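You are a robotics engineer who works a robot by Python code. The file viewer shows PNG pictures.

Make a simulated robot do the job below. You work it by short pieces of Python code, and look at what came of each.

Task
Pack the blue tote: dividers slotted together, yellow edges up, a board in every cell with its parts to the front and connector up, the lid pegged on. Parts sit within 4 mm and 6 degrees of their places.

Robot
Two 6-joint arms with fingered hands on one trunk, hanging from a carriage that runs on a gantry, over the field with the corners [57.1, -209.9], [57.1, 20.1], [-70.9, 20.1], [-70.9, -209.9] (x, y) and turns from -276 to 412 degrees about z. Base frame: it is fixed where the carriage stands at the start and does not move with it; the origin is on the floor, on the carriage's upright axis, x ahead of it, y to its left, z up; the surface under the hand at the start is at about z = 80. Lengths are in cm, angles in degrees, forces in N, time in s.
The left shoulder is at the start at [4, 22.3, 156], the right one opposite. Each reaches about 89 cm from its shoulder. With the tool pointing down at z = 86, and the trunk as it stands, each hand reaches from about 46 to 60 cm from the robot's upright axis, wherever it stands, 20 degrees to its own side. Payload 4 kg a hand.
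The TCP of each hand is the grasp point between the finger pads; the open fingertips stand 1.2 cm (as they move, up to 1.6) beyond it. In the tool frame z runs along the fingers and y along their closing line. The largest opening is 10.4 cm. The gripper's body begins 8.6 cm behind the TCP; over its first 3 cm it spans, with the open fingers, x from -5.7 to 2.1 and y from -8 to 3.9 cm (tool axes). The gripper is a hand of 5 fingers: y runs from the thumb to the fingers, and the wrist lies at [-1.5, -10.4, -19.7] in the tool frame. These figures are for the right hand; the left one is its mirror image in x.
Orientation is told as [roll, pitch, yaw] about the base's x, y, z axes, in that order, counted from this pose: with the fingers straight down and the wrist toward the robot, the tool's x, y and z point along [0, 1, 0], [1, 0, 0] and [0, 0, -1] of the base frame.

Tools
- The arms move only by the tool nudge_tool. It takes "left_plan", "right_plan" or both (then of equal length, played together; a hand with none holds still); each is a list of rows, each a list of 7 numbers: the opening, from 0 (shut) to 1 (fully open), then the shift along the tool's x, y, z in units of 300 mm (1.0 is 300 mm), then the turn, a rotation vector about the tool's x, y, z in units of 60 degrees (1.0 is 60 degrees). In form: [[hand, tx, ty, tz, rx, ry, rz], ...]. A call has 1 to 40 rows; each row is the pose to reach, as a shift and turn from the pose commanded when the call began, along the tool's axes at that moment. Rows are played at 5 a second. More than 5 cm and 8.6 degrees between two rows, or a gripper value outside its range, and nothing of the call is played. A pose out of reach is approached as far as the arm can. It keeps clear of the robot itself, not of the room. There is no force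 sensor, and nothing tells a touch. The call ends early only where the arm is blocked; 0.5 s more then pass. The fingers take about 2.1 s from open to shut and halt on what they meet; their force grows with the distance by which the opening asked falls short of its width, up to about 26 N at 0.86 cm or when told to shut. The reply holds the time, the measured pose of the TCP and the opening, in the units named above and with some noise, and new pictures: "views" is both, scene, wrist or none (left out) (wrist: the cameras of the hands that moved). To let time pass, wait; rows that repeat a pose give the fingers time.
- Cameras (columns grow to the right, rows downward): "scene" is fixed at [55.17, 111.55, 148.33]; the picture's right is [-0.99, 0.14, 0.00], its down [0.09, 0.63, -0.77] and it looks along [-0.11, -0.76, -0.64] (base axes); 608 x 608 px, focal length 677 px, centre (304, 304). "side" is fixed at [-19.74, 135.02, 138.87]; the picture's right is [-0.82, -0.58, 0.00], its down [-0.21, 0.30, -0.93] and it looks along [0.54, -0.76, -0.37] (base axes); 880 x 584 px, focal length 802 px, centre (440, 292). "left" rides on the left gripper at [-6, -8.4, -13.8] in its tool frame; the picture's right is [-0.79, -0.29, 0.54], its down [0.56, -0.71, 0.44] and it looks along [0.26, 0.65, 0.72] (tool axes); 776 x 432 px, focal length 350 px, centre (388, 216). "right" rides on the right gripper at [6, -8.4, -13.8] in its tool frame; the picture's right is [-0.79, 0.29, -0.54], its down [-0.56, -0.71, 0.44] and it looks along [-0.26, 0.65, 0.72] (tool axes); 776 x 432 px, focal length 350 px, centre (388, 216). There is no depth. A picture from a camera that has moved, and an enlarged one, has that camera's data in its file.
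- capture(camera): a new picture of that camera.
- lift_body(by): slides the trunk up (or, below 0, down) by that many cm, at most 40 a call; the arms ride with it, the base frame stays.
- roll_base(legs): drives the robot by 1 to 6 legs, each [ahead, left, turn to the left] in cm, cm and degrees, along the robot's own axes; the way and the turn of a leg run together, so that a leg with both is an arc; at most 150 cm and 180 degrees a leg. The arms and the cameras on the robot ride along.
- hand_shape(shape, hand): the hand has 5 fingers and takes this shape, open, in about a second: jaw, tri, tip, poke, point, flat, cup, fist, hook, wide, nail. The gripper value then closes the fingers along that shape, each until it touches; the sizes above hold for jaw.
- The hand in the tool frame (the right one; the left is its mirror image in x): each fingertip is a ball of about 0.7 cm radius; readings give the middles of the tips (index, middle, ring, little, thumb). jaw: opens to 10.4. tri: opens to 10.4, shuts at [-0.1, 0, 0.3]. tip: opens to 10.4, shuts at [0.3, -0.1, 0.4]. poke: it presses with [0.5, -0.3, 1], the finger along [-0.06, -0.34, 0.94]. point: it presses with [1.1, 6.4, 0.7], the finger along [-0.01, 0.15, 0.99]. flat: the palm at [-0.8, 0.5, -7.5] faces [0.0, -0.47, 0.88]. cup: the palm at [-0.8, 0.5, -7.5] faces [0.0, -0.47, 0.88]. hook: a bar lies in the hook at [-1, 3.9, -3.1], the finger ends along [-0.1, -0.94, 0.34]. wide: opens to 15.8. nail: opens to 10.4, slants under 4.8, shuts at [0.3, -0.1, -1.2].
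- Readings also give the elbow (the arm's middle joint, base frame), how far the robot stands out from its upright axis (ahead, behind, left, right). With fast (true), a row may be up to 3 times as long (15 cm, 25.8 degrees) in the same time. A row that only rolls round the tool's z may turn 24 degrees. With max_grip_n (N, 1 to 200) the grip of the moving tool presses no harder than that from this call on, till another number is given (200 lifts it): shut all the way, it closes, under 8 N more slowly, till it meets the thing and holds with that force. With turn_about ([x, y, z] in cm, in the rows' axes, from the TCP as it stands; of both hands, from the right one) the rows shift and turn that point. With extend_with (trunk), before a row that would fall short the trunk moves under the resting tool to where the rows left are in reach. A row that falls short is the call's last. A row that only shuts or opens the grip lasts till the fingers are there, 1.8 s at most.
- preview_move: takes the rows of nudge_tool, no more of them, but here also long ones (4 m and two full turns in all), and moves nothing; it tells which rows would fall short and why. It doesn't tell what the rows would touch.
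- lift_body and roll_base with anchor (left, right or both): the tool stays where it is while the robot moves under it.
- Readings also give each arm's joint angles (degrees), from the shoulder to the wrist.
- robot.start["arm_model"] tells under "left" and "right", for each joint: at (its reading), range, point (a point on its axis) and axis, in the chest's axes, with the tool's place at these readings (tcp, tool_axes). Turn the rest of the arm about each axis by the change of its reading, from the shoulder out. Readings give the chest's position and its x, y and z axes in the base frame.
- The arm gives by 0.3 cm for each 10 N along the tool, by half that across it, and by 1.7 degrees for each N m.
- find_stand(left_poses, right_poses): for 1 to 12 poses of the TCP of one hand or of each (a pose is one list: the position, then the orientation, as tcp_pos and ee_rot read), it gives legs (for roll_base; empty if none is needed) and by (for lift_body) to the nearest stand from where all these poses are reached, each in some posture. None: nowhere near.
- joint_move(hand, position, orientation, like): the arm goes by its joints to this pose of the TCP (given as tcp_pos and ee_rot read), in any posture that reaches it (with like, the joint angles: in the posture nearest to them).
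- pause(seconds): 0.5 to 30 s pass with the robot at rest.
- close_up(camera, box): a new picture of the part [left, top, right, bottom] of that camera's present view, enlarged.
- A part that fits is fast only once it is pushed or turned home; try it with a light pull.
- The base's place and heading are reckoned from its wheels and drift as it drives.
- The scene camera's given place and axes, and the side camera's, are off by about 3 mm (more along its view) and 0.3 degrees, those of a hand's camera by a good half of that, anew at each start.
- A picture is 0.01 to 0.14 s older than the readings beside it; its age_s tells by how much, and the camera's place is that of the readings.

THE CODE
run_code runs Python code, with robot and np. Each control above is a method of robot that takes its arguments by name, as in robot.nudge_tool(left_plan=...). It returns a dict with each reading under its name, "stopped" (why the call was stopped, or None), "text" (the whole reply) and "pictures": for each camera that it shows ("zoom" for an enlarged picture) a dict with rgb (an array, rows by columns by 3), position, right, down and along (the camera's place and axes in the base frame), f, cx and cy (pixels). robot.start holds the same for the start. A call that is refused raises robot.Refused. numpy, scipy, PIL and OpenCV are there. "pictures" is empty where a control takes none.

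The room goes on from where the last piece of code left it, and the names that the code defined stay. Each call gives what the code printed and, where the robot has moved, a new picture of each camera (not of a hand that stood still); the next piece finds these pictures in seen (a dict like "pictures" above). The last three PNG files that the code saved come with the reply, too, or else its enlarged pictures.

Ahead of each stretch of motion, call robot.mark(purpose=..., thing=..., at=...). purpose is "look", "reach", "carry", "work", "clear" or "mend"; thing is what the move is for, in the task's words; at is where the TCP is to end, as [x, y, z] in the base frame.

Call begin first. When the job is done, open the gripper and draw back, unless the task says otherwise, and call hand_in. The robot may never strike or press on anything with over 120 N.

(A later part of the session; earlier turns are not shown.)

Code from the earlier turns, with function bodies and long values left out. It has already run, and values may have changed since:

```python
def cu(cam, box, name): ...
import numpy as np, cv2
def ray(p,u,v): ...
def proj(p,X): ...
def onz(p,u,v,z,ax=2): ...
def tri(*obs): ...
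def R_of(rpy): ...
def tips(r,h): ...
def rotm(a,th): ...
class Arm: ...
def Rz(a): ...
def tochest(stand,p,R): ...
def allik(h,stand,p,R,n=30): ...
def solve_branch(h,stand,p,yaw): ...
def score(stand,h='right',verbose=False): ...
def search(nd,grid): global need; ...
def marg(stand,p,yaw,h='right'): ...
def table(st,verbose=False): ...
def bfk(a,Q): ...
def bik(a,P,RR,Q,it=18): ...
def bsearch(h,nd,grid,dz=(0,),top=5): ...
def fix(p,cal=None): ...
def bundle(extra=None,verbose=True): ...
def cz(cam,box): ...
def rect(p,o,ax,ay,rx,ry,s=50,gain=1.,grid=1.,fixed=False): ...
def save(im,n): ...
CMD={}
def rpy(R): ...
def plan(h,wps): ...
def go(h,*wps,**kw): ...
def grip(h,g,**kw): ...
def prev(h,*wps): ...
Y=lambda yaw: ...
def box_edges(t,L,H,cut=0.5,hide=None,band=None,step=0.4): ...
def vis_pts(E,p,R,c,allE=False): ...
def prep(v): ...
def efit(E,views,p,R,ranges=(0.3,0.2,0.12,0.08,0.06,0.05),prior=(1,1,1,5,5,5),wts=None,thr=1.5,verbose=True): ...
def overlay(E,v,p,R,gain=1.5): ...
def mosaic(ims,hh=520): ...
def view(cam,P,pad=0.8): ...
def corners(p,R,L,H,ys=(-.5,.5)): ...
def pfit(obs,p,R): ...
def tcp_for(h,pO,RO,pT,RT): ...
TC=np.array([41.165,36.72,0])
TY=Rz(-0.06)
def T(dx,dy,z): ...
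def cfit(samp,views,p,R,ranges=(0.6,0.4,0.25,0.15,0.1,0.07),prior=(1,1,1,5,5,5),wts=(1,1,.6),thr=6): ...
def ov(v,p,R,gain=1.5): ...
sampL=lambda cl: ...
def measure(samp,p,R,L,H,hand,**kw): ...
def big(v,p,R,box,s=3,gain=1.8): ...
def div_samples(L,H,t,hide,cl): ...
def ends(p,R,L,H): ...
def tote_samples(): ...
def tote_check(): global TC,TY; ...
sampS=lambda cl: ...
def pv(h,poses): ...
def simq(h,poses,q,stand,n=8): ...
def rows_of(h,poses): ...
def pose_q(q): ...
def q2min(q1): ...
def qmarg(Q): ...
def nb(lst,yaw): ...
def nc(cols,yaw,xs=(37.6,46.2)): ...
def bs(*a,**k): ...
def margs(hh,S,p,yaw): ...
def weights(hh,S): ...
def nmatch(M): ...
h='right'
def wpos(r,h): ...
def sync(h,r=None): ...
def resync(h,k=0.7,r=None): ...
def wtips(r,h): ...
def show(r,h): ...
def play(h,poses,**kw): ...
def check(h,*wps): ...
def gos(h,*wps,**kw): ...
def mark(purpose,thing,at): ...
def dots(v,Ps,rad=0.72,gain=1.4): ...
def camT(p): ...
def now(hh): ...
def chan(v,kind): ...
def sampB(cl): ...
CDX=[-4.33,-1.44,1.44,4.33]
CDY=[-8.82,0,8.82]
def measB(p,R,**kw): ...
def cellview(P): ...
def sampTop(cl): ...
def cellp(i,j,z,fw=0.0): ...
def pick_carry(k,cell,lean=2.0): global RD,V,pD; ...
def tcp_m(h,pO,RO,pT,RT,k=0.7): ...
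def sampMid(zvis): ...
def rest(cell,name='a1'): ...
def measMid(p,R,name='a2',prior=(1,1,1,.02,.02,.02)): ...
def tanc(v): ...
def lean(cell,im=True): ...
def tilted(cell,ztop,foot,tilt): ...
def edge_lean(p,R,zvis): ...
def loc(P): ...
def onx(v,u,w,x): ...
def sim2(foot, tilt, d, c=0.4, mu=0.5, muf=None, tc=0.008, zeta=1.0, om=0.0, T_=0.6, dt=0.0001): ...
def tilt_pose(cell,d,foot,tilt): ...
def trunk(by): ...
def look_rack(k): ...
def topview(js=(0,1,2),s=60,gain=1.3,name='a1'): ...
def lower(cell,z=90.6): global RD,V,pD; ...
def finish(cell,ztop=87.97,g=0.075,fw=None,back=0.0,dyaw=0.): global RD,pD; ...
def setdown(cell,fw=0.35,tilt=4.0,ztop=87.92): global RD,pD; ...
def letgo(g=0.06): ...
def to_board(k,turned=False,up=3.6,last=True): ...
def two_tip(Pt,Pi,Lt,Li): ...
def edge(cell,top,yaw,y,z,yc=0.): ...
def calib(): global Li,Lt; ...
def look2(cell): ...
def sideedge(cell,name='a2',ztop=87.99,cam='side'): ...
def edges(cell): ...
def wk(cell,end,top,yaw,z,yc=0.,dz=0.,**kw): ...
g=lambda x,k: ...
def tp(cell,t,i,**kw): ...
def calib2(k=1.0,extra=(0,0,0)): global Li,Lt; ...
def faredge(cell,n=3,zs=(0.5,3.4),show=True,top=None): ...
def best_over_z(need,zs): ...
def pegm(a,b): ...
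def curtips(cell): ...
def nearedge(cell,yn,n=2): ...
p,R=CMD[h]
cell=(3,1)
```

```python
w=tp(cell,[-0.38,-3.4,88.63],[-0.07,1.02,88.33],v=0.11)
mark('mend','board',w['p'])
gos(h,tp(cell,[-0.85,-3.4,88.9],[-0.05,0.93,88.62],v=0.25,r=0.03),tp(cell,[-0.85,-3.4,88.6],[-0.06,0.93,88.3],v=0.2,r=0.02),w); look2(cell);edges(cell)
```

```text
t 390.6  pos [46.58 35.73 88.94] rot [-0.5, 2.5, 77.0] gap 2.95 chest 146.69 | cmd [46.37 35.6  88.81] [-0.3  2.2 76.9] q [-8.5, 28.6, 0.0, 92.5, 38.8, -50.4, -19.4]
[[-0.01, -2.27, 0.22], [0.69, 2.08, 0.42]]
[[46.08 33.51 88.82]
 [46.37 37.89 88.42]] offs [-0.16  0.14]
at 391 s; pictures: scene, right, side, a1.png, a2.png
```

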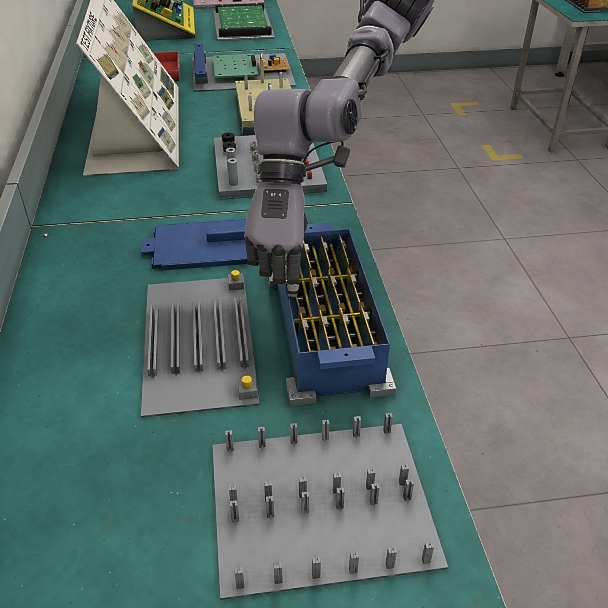

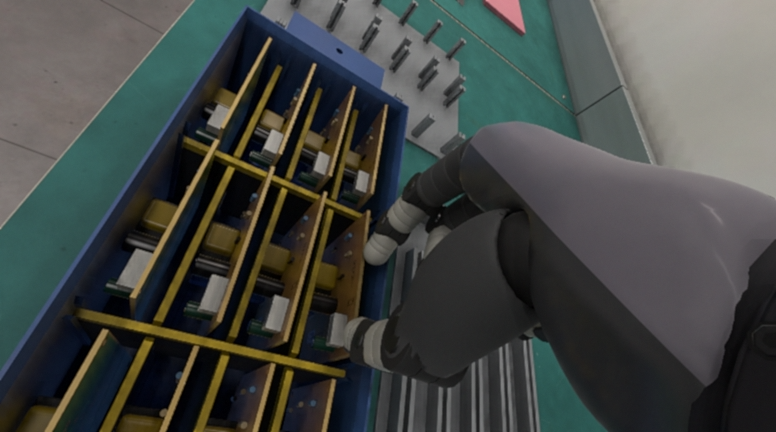

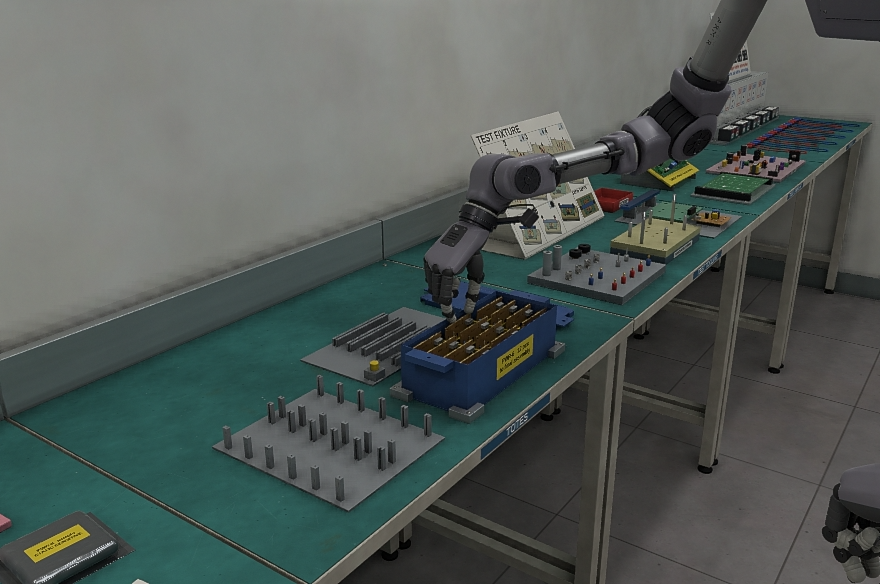

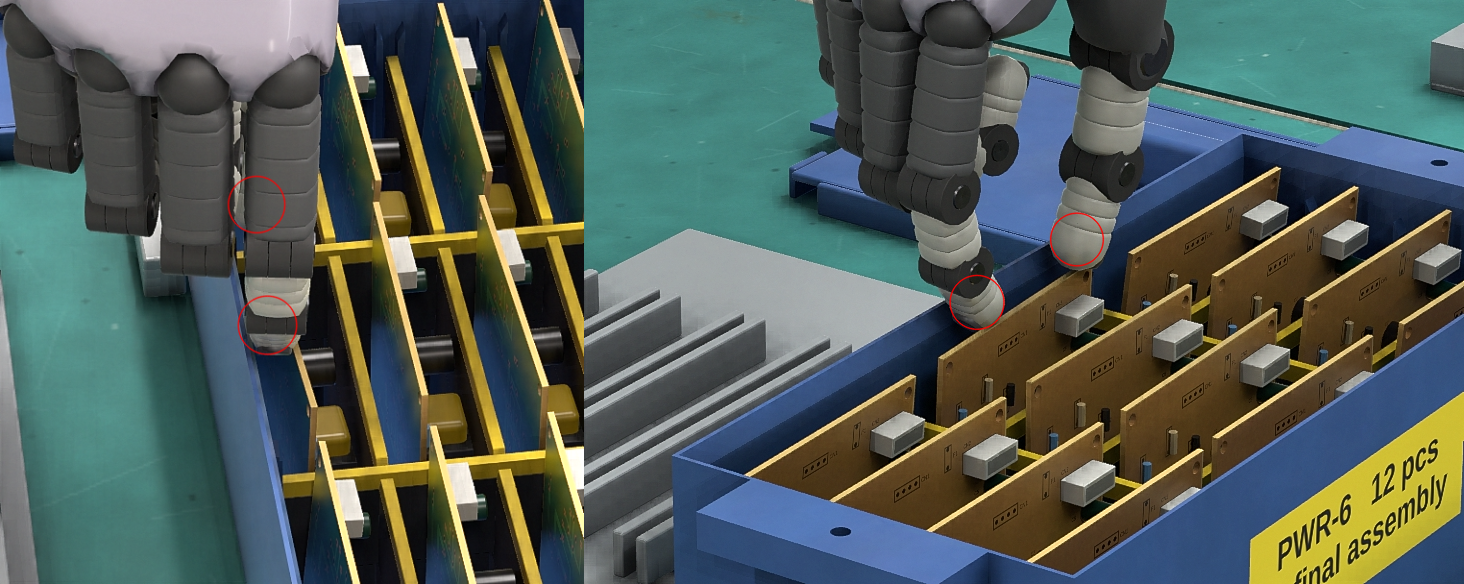

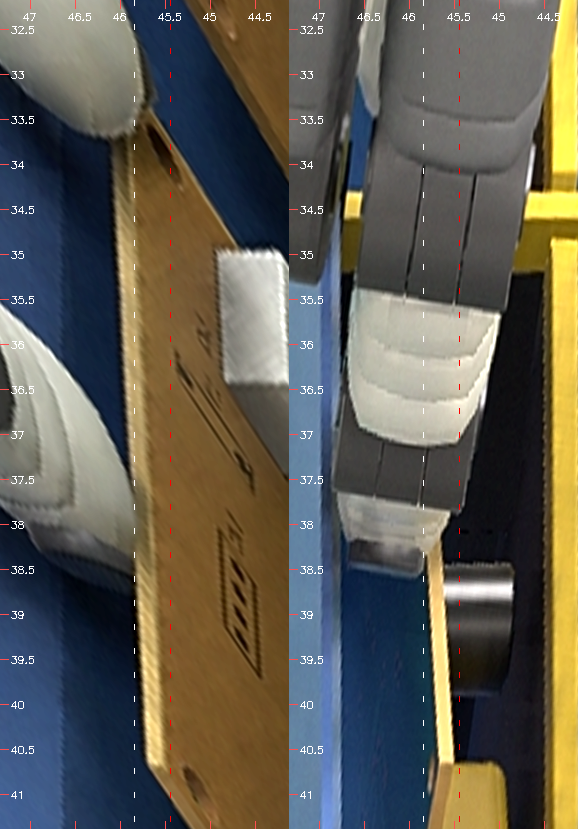

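```python
save(nearedge(cell,40.62),'a1');print(curtips(cell))
```

```text
(array([-0.38, -3.4 , 88.63]), array([-0.07,  1.02, 88.33]))
at 391 s; pictures: a1.png
```

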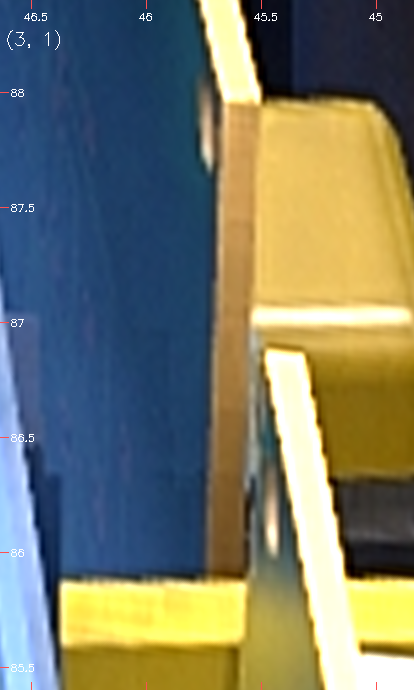

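```python
p,R=CMD[h]
mark('clear','board',p+[0.12,0,0.9])
gos(h,dict(p=p+[0.07,0,0.3],v=0.12,r=0.05),dict(p=p+[0.12,0,0.9],v=0.3))
look2(cell);save(np.hstack([sideedge((3,1)),sideedge((3,1),cam='scene'),sideedge((3,0)),sideedge((3,2)),sideedge((3,2),cam='scene')]),'a2');save(nearedge(cell,40.62),'a3')
```

```text
t 392.2  pos [46.45 35.8  89.64] rot [-0.5, 2.2, 77.1] gap 2.91 chest 146.69 | cmd [46.49 35.6  89.71] [-0.3  2.2 76.9] q [-9.0, 29.4, 0.0, 94.0, 39.1, -50.9, -18.4]
[[0.06, -2.22, 0.36], [0.69, 2.08, 0.42]]
[[45.9  33.64 89.36]
 [46.24 37.96 89.13]] offs [-0.34  0.01]
Traceback (most recent call last):
  File "code170", line 4, in <module>
    look2(cell);save(np.hstack([sideedge((3,1)),sideedge((3,1),cam='scene'),sideedge((3,0)),sideedge((3,2)),sideedge((3,2),cam='scene')]),'a2');save(nearedge(cell,40.62),'a3')
                     ~~~~~~~~~^^^^^^^^^^^^^^^^^^^^^^^^^^^^^^^^^^^^^^^^^^^^^^^^^^^^^^^^^^^^^^^^^^^^^^^^^^^^^^^^^^^^^^^^^^^^^^^^^^^^^^^^^^^
ValueError: all the input array dimensions except for the concatenation axis must match exactly, but along dimension 0, the array at index 0 has size 829 and the array at index 2 has size 828
at 392 s; pictures: scene, right, side, a1.png
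```

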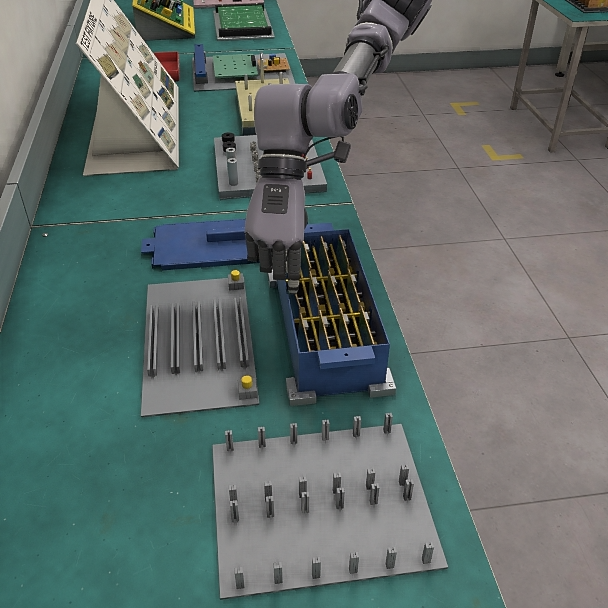

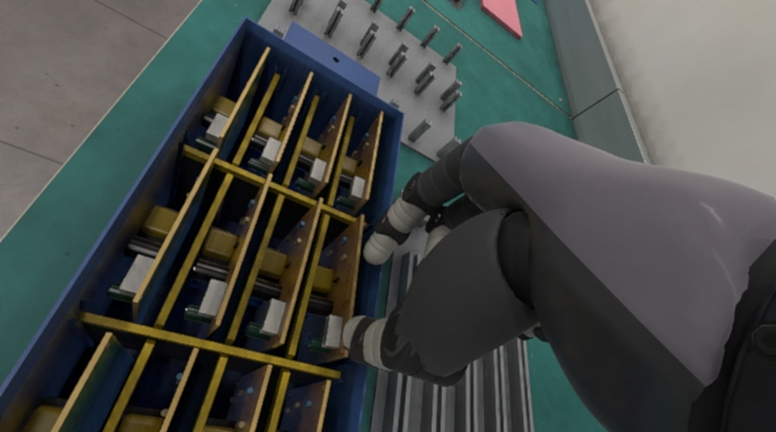

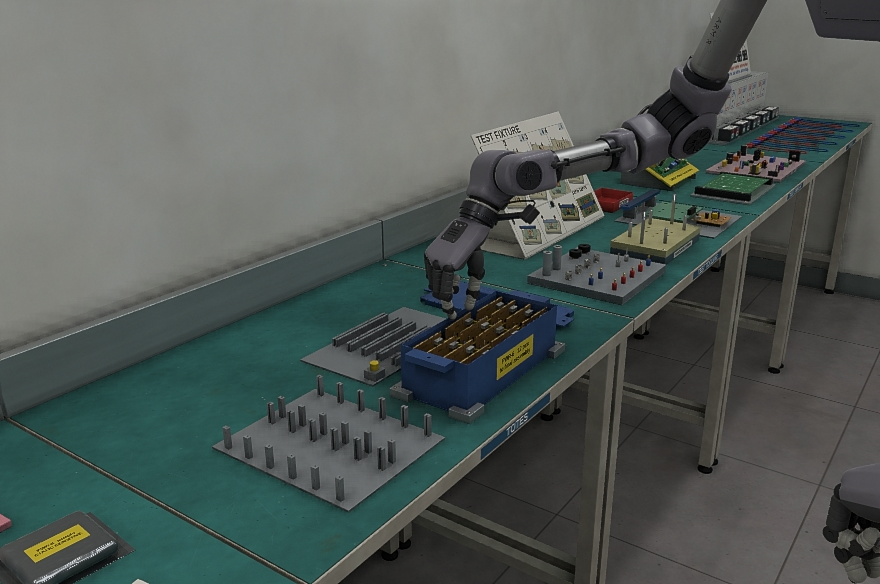

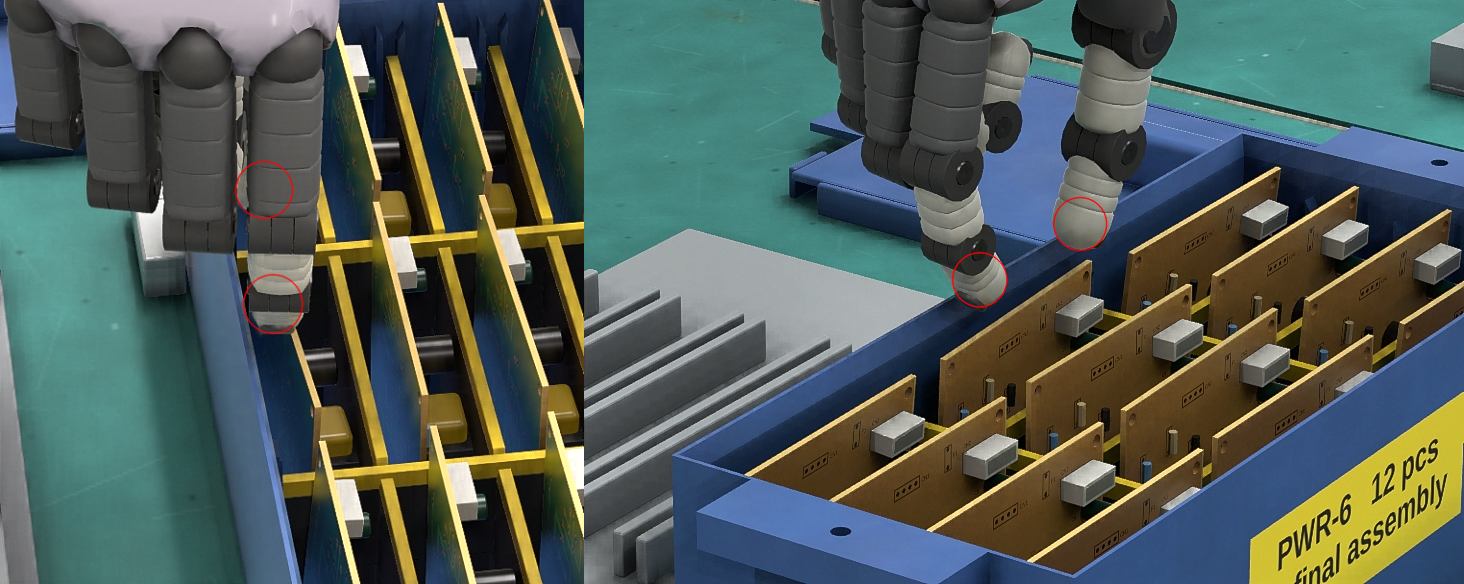

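```python
save(np.hstack([x[:828] for x in [sideedge((3,1)),sideedge((3,1),cam='scene'),sideedge((3,0)),sideedge((3,2)),sideedge((3,2),cam='scene')]]),'a2');save(nearedge(cell,40.62),'a3')
print(CDX,CDY,TC,TY)
```

```text
[-4.33, -1.44, 1.44, 4.33] [-8.82, 0, 8.82] [41.11 36.76  0.  ] [[ 1. -0.  0.]
 [ 0.  1.  0.]
 [ 0.  0.  1.]]
at 392 s; pictures: a2.png, a3.png
```

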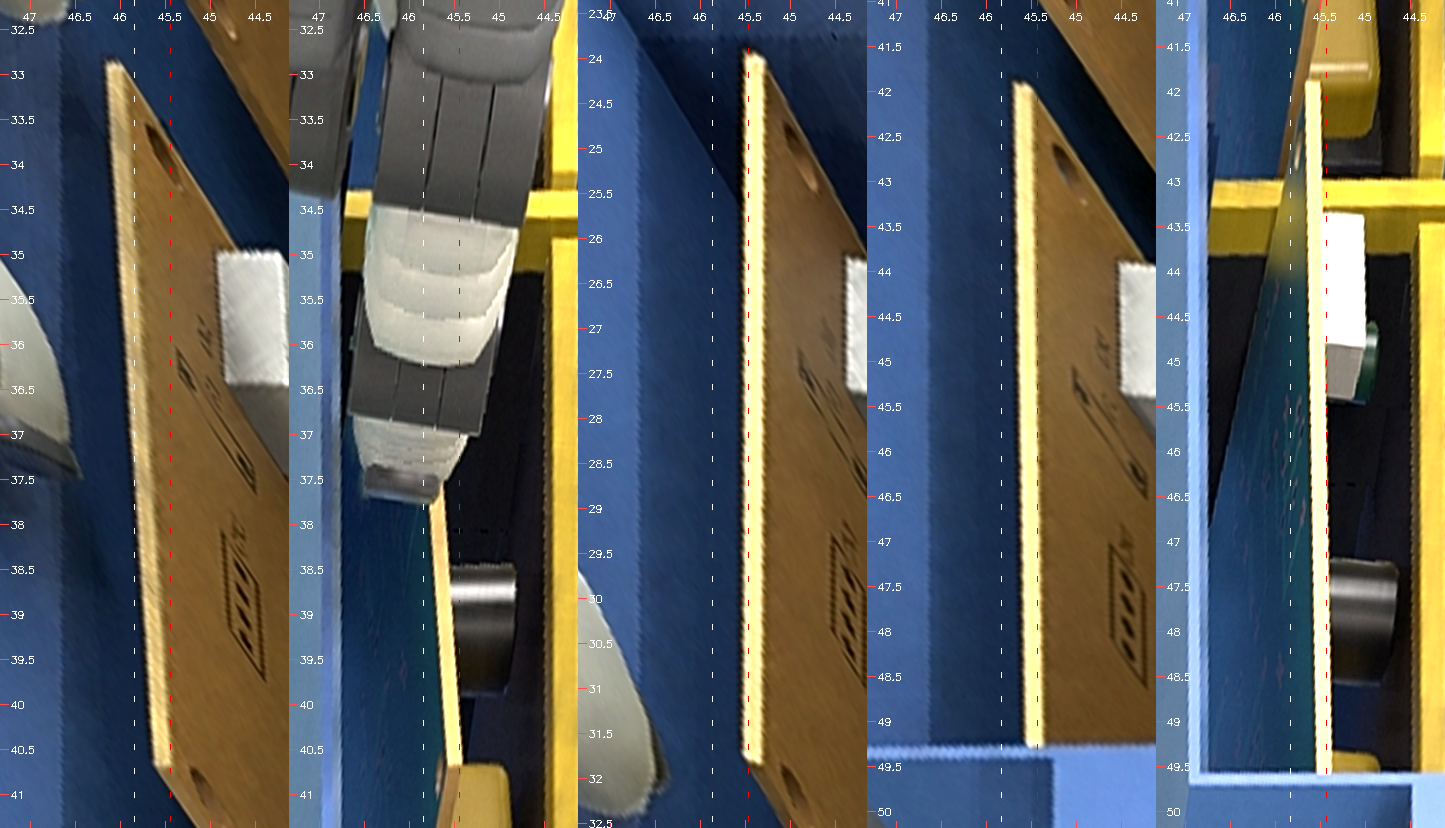

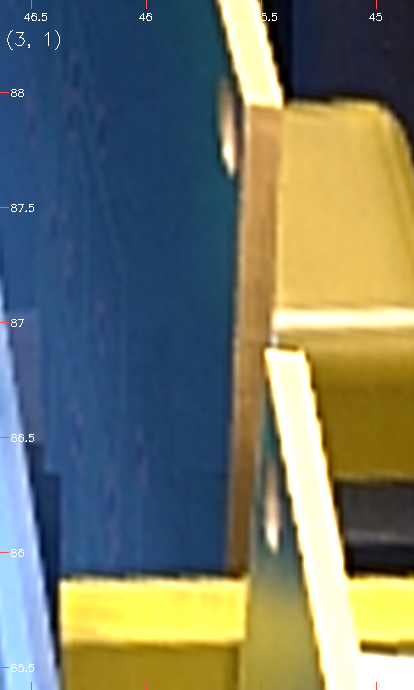

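```python
def edgeside(cell,yn,cam='side',n=3,z0=88.4,z1=85.6):
    P=cellp(*cell,88.0,0.5);Q0=np.array([P[0],yn,88.0])
    vs=[view(cam,[Q0+[0.1,0,-1.0]],1.7) for _ in range(n)];v=dict(vs[0]);v['rgb']=np.mean([x['rgb'].astype(np.float32) for x in vs],0)
    I=rect(v,[0,yn,0],[1,0,0],[0,0,1],(P[0]+0.7,P[0]-0.9),(z0,z1),s=230,gain=2.2,grid=0.5)
    cv2.putText(I,str(cell),(5,45),0,0.6,(255,255,255),1);return I[:640,:365]
save(np.hstack([edgeside((3,0),31.78),edgeside((3,0),23.98),edgeside((3,1),40.65),edgeside((3,1),32.88)]),'a1')
save(view('side',[cellp(3,0,87.5,0.6)],3.5)['rgb'],'a2')
```

```text
at 392 s; pictures: a1.png, a2.png
```

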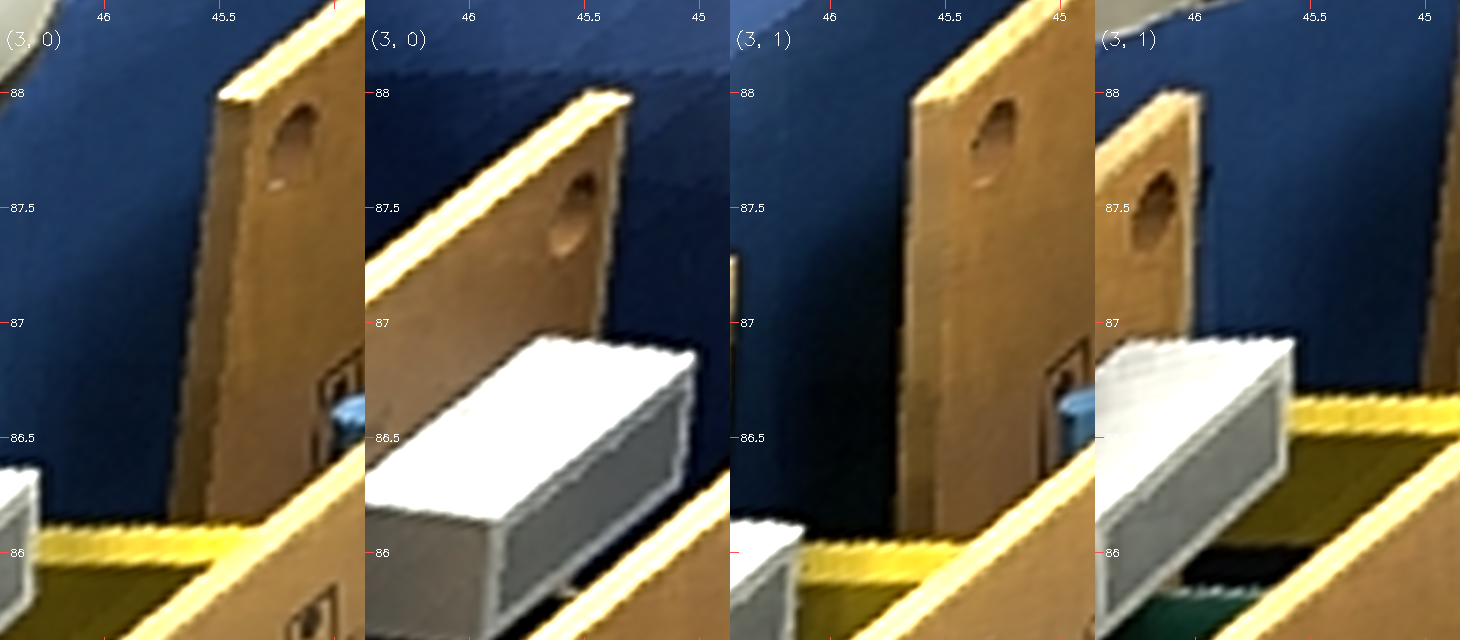

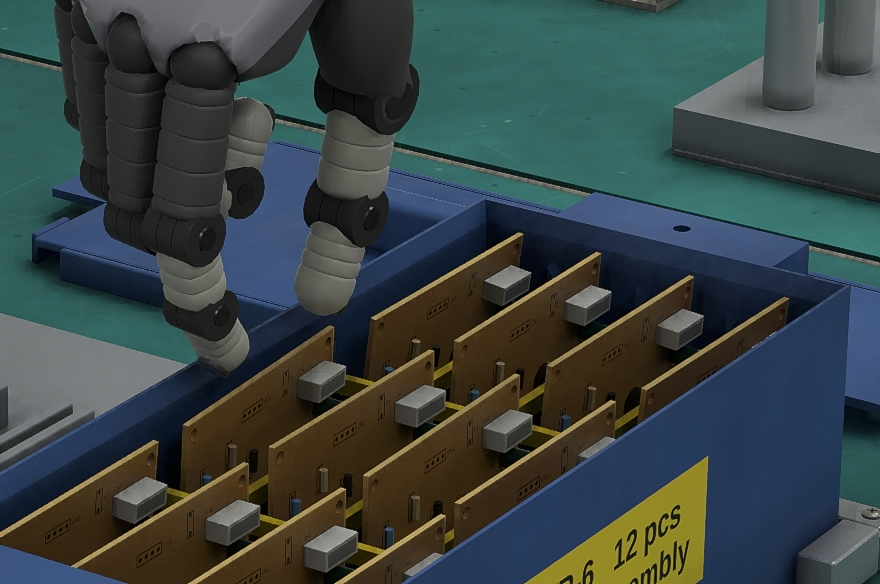

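```python
cell=(3,0)
w=tp(cell,[-0.87,-3.42,89.2],[-0.06,0.93,88.92],v=0.5)
mark('mend','board',w['p'])
gos(h,tp(cell,[-0.87,-3.0,89.6],[-0.06,1.35,89.32],v=2.2,r=0.2),w)
look2(cell);edges(cell)
```

```text
t 393.9  pos [46.13 26.82 89.2 ] rot [-0.2, 1.9, 70.5] gap 2.91 chest 146.69 | cmd [46.15 26.69 89.39] [-0.3  1.9 70.4] q [-25.7, 39.8, 0.0, 100.0, 40.1, -37.0, -4.8]
[[0.06, -2.22, 0.36], [0.69, 2.08, 0.42]]
[[45.33 24.74 88.91]
 [46.17 29.   88.71]] offs [-0.92 -0.08]
at 394 s; pictures: scene, right, side, a1.png, a2.png
```

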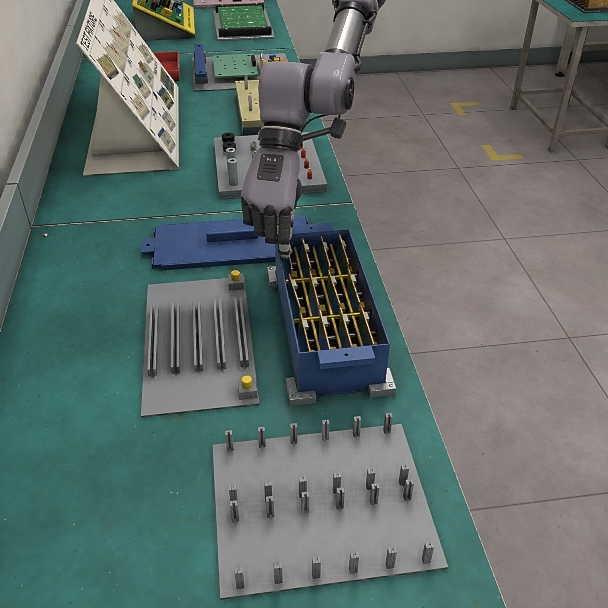

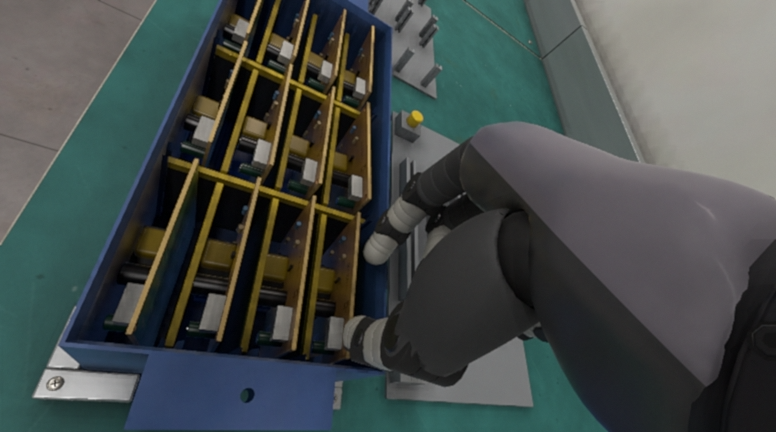

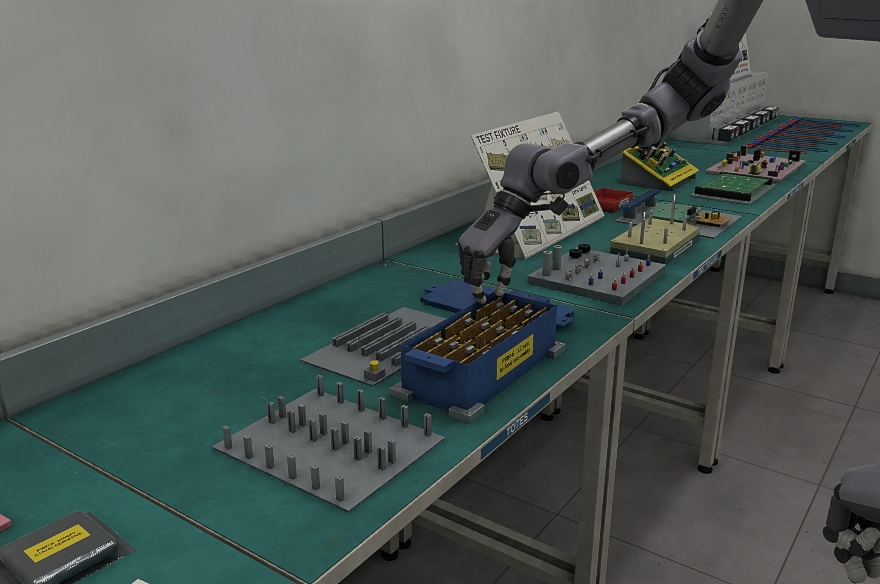

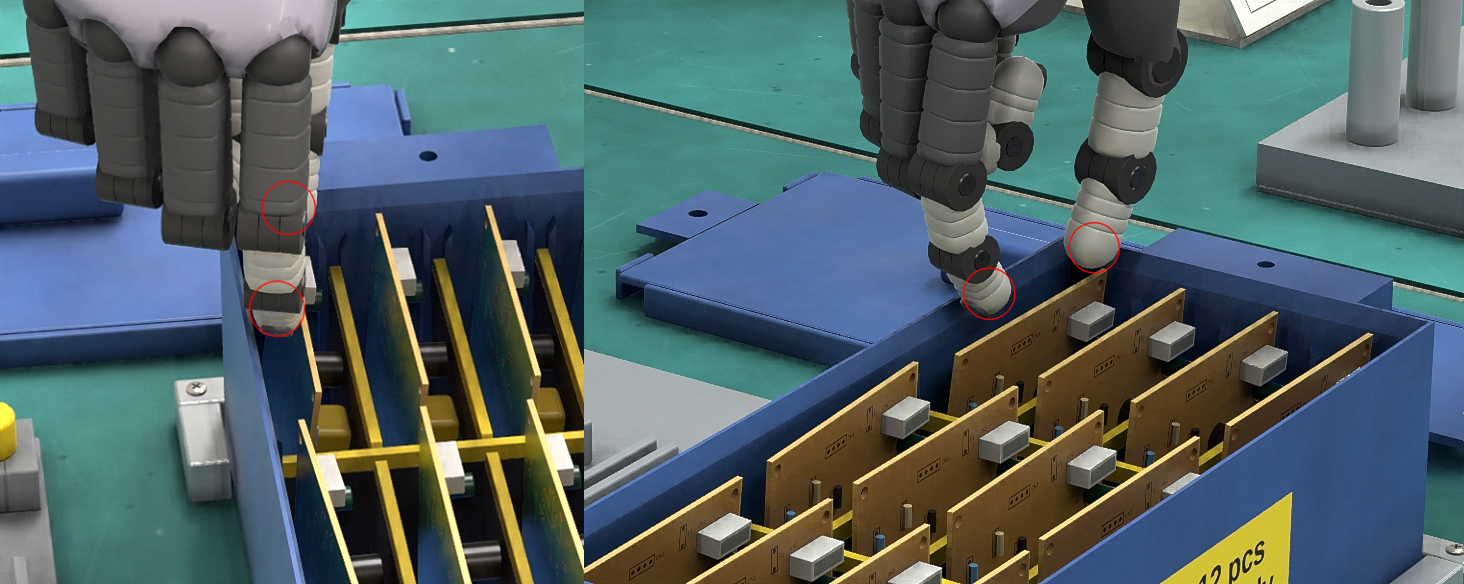

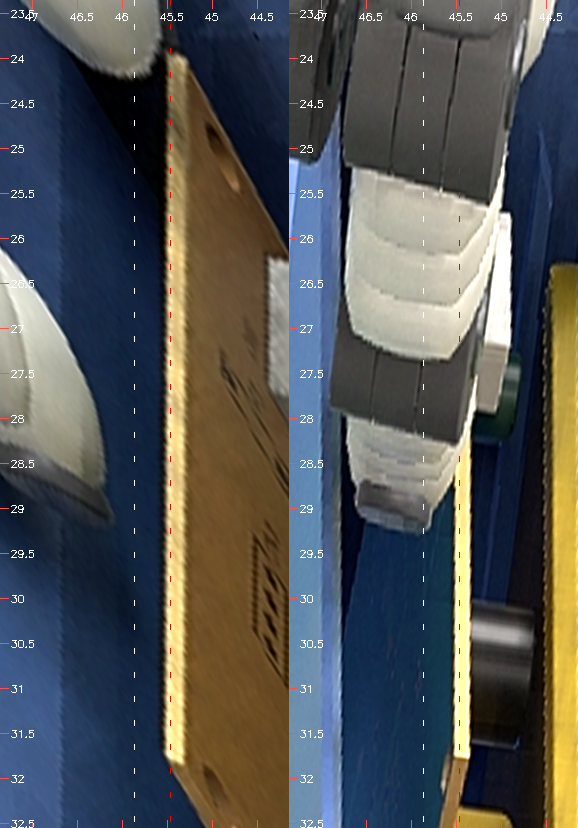

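```python
w=tp(cell,[-0.42,-3.55,88.54],[-0.10,0.87,88.24],v=0.11)
mark('mend','board',w['p'])
gos(h,tp(cell,[-0.87,-3.55,88.85],[-0.07,0.78,88.57],v=0.25,r=0.03),tp(cell,[-0.87,-3.55,88.52],[-0.08,0.78,88.22],v=0.2,r=0.02),w); look2(cell);edges(cell);save(np.hstack([edgeside(cell,31.78),nearedge(cell,31.78)[:640]]),'a3')
```

```text
t 395.6  pos [46.59 26.67 88.89] rot [-0.5, 2.2, 76.6] gap 3.0 chest 146.69 | cmd [46.36 26.63 88.72] [-0.3  2.2 76.8] q [-24.4, 41.1, 0.0, 98.5, 47.7, -37.9, -15.5]
[[0.06, -2.32, 0.29], [0.69, 2.08, 0.42]]
[[45.99 24.42 88.69]
 [46.4  28.84 88.38]] offs [-0.26  0.15]
at 396 s; pictures: scene, right, side, a1.png, a2.png, a3.png
```

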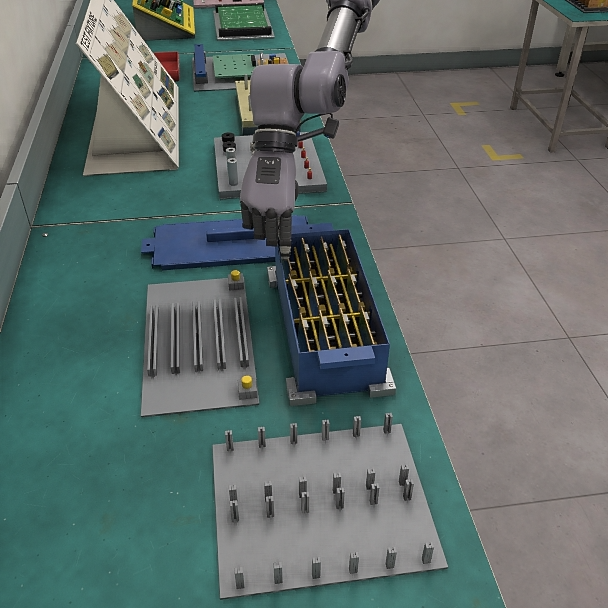

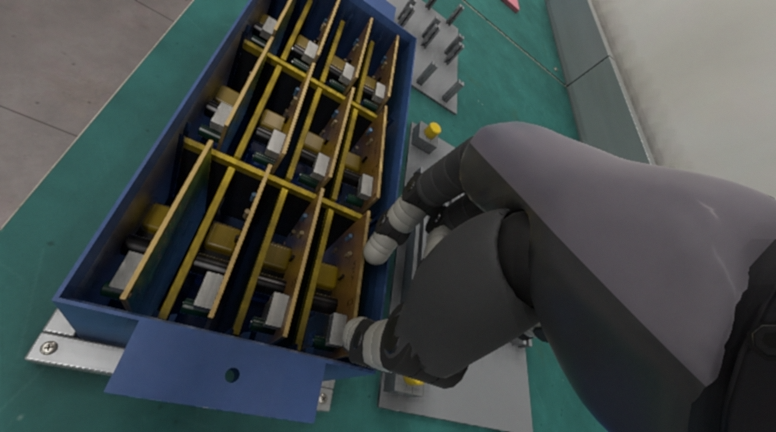

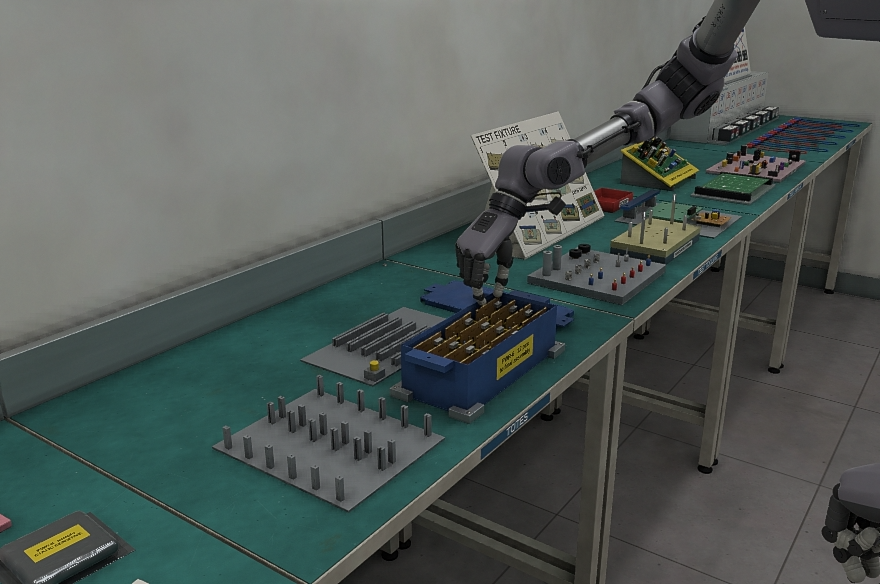

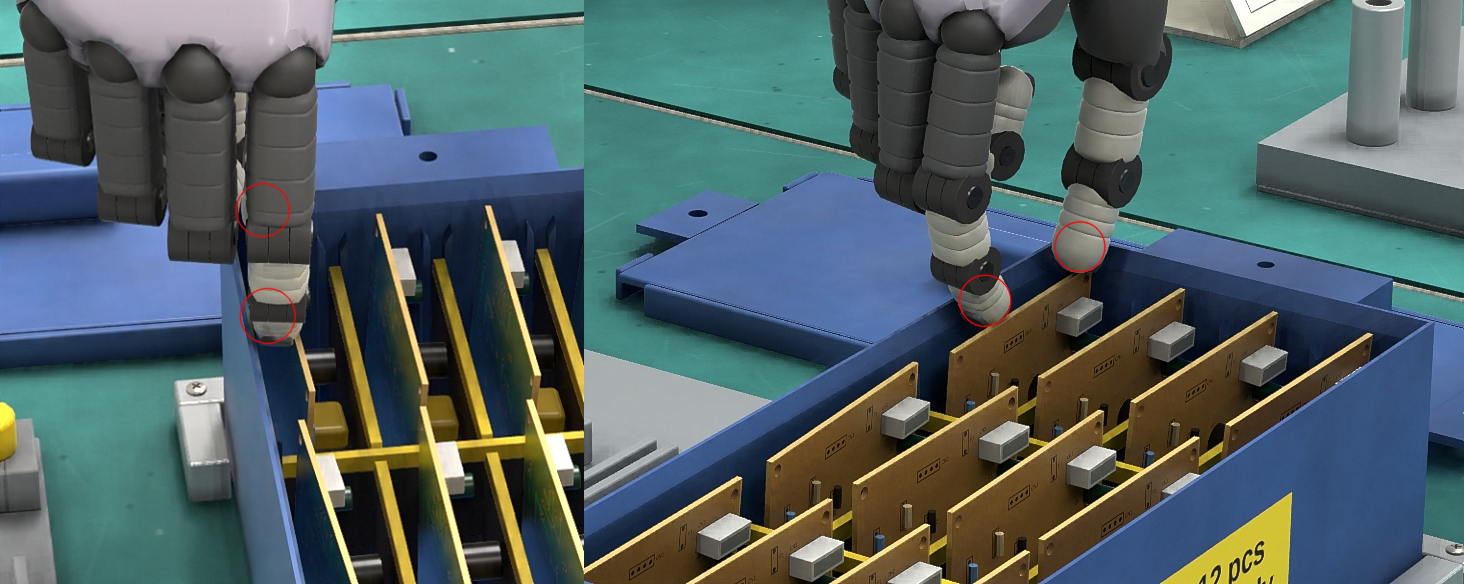

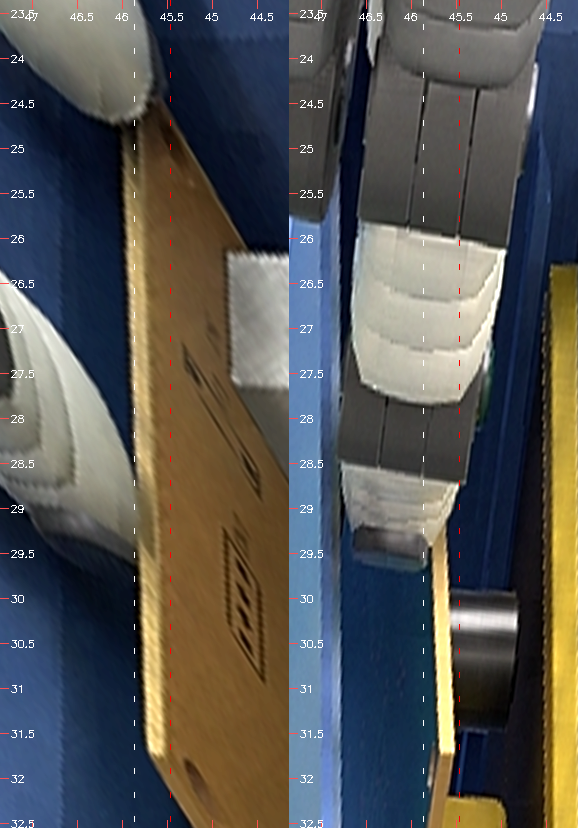

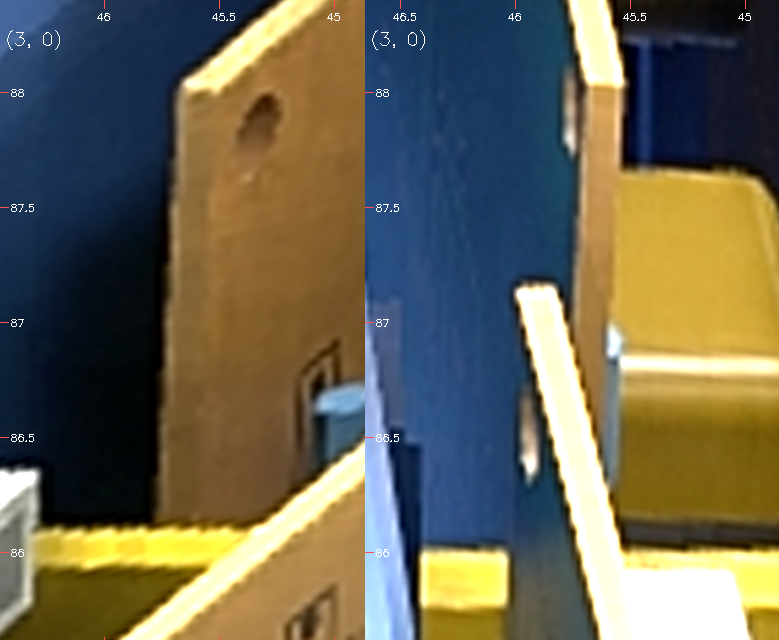

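```python
p,R=CMD[h]
mark('clear','board',p+[0.15,0,0.95])
gos(h,dict(p=p+[0.10,0,0.33],v=0.12,r=0.05),dict(p=p+[0.15,0,0.95],v=0.3))
save(np.hstack([x[:828] for x in [sideedge((3,0)),sideedge((3,0),cam='scene'),sideedge((3,1)),sideedge((3,1),cam='scene')]]),'a2');save(np.hstack([edgeside(cell,31.78),nearedge(cell,31.78)[:640],nearedge((3,1),40.62)[:640]]),'a3')
```

```text
t 397.2  pos [46.51 26.7  89.6 ] rot [-0.3, 1.9, 76.7] gap 2.88 chest 146.69 | cmd [46.51 26.63 89.67] [-0.3  2.2 76.8] q [-25.2, 42.4, 0.0, 99.4, 48.1, -37.4, -14.4]
at 397 s; pictures: scene, right, side, a2.png, a3.png
```

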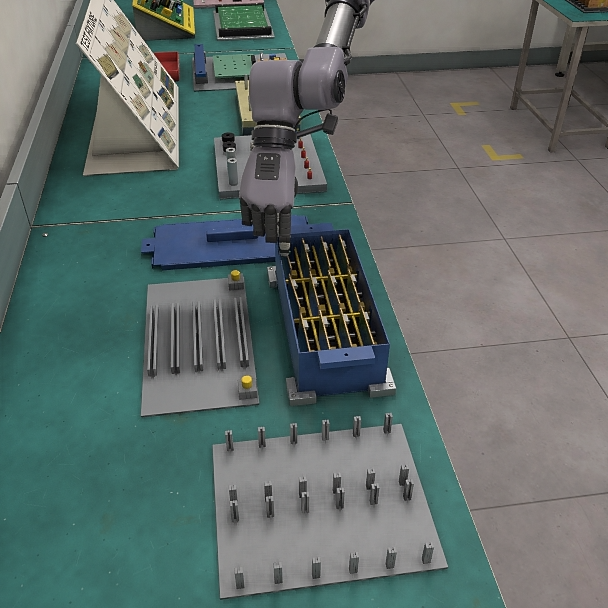

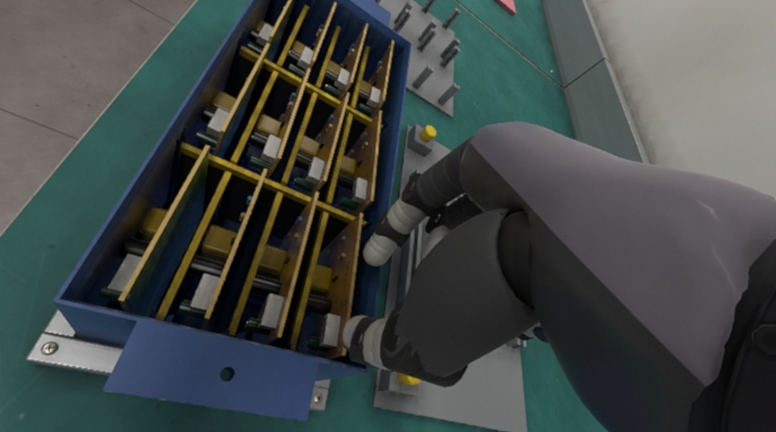

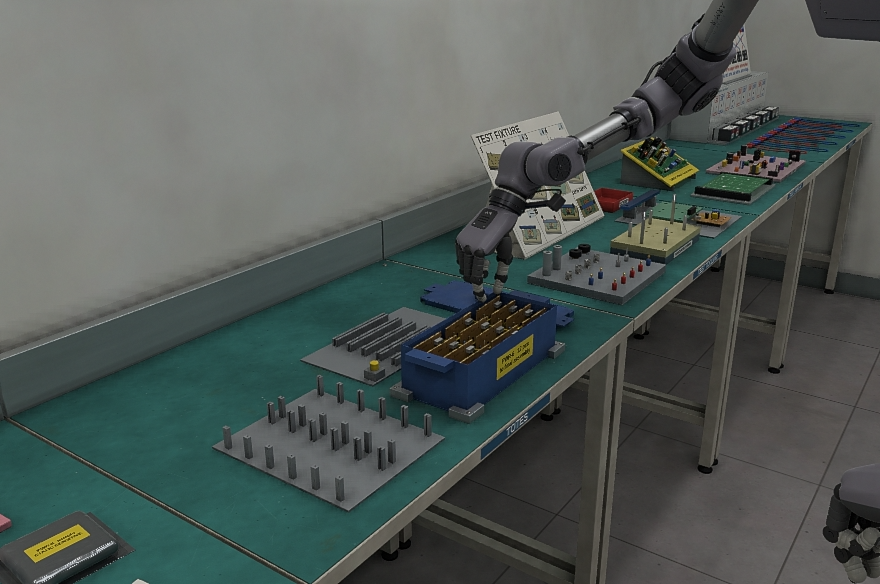

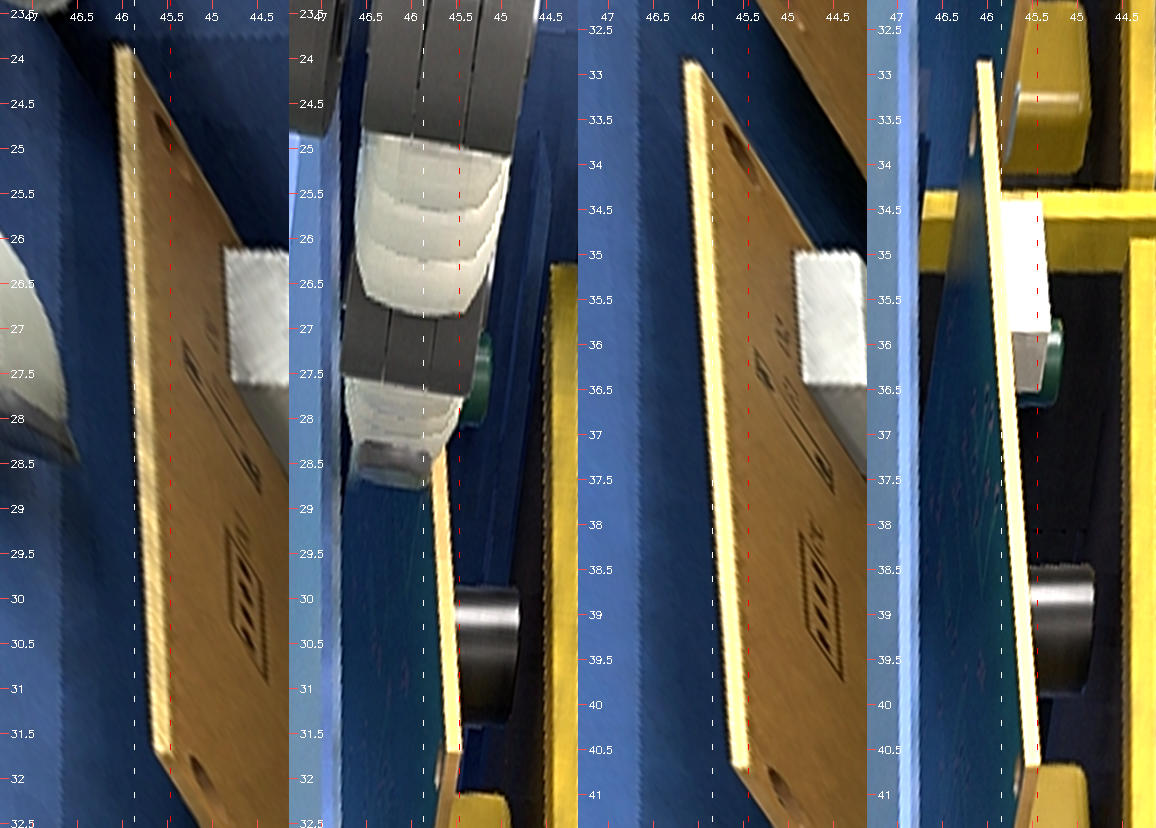

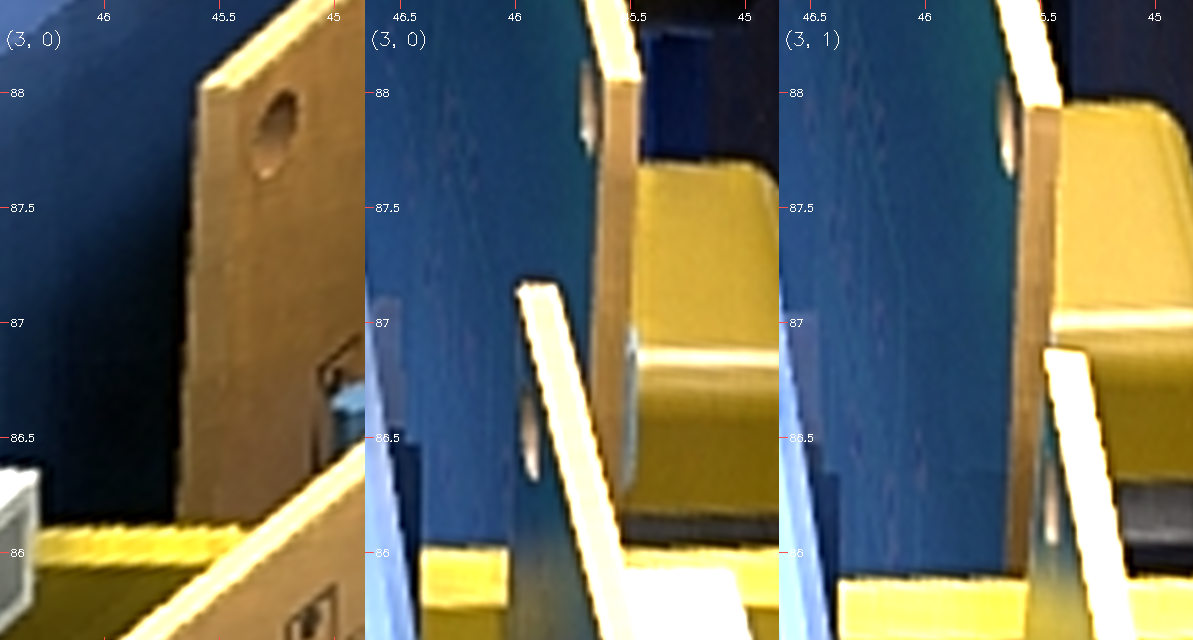

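```python
v1=view('scene',[[69,7,80],[38,18,80],[69,18,83]],1.0);v2=view('side',[[69,7,80],[69,18,80],[50,12,83]],1.0)
save(v1['rgb'],'a1');save(v2['rgb'],'a2')
save(view('side',[[38,12,81]],5)['rgb'],'a3')
```

```text
at 397 s; pictures: a1.png, a2.png, a3.png
```

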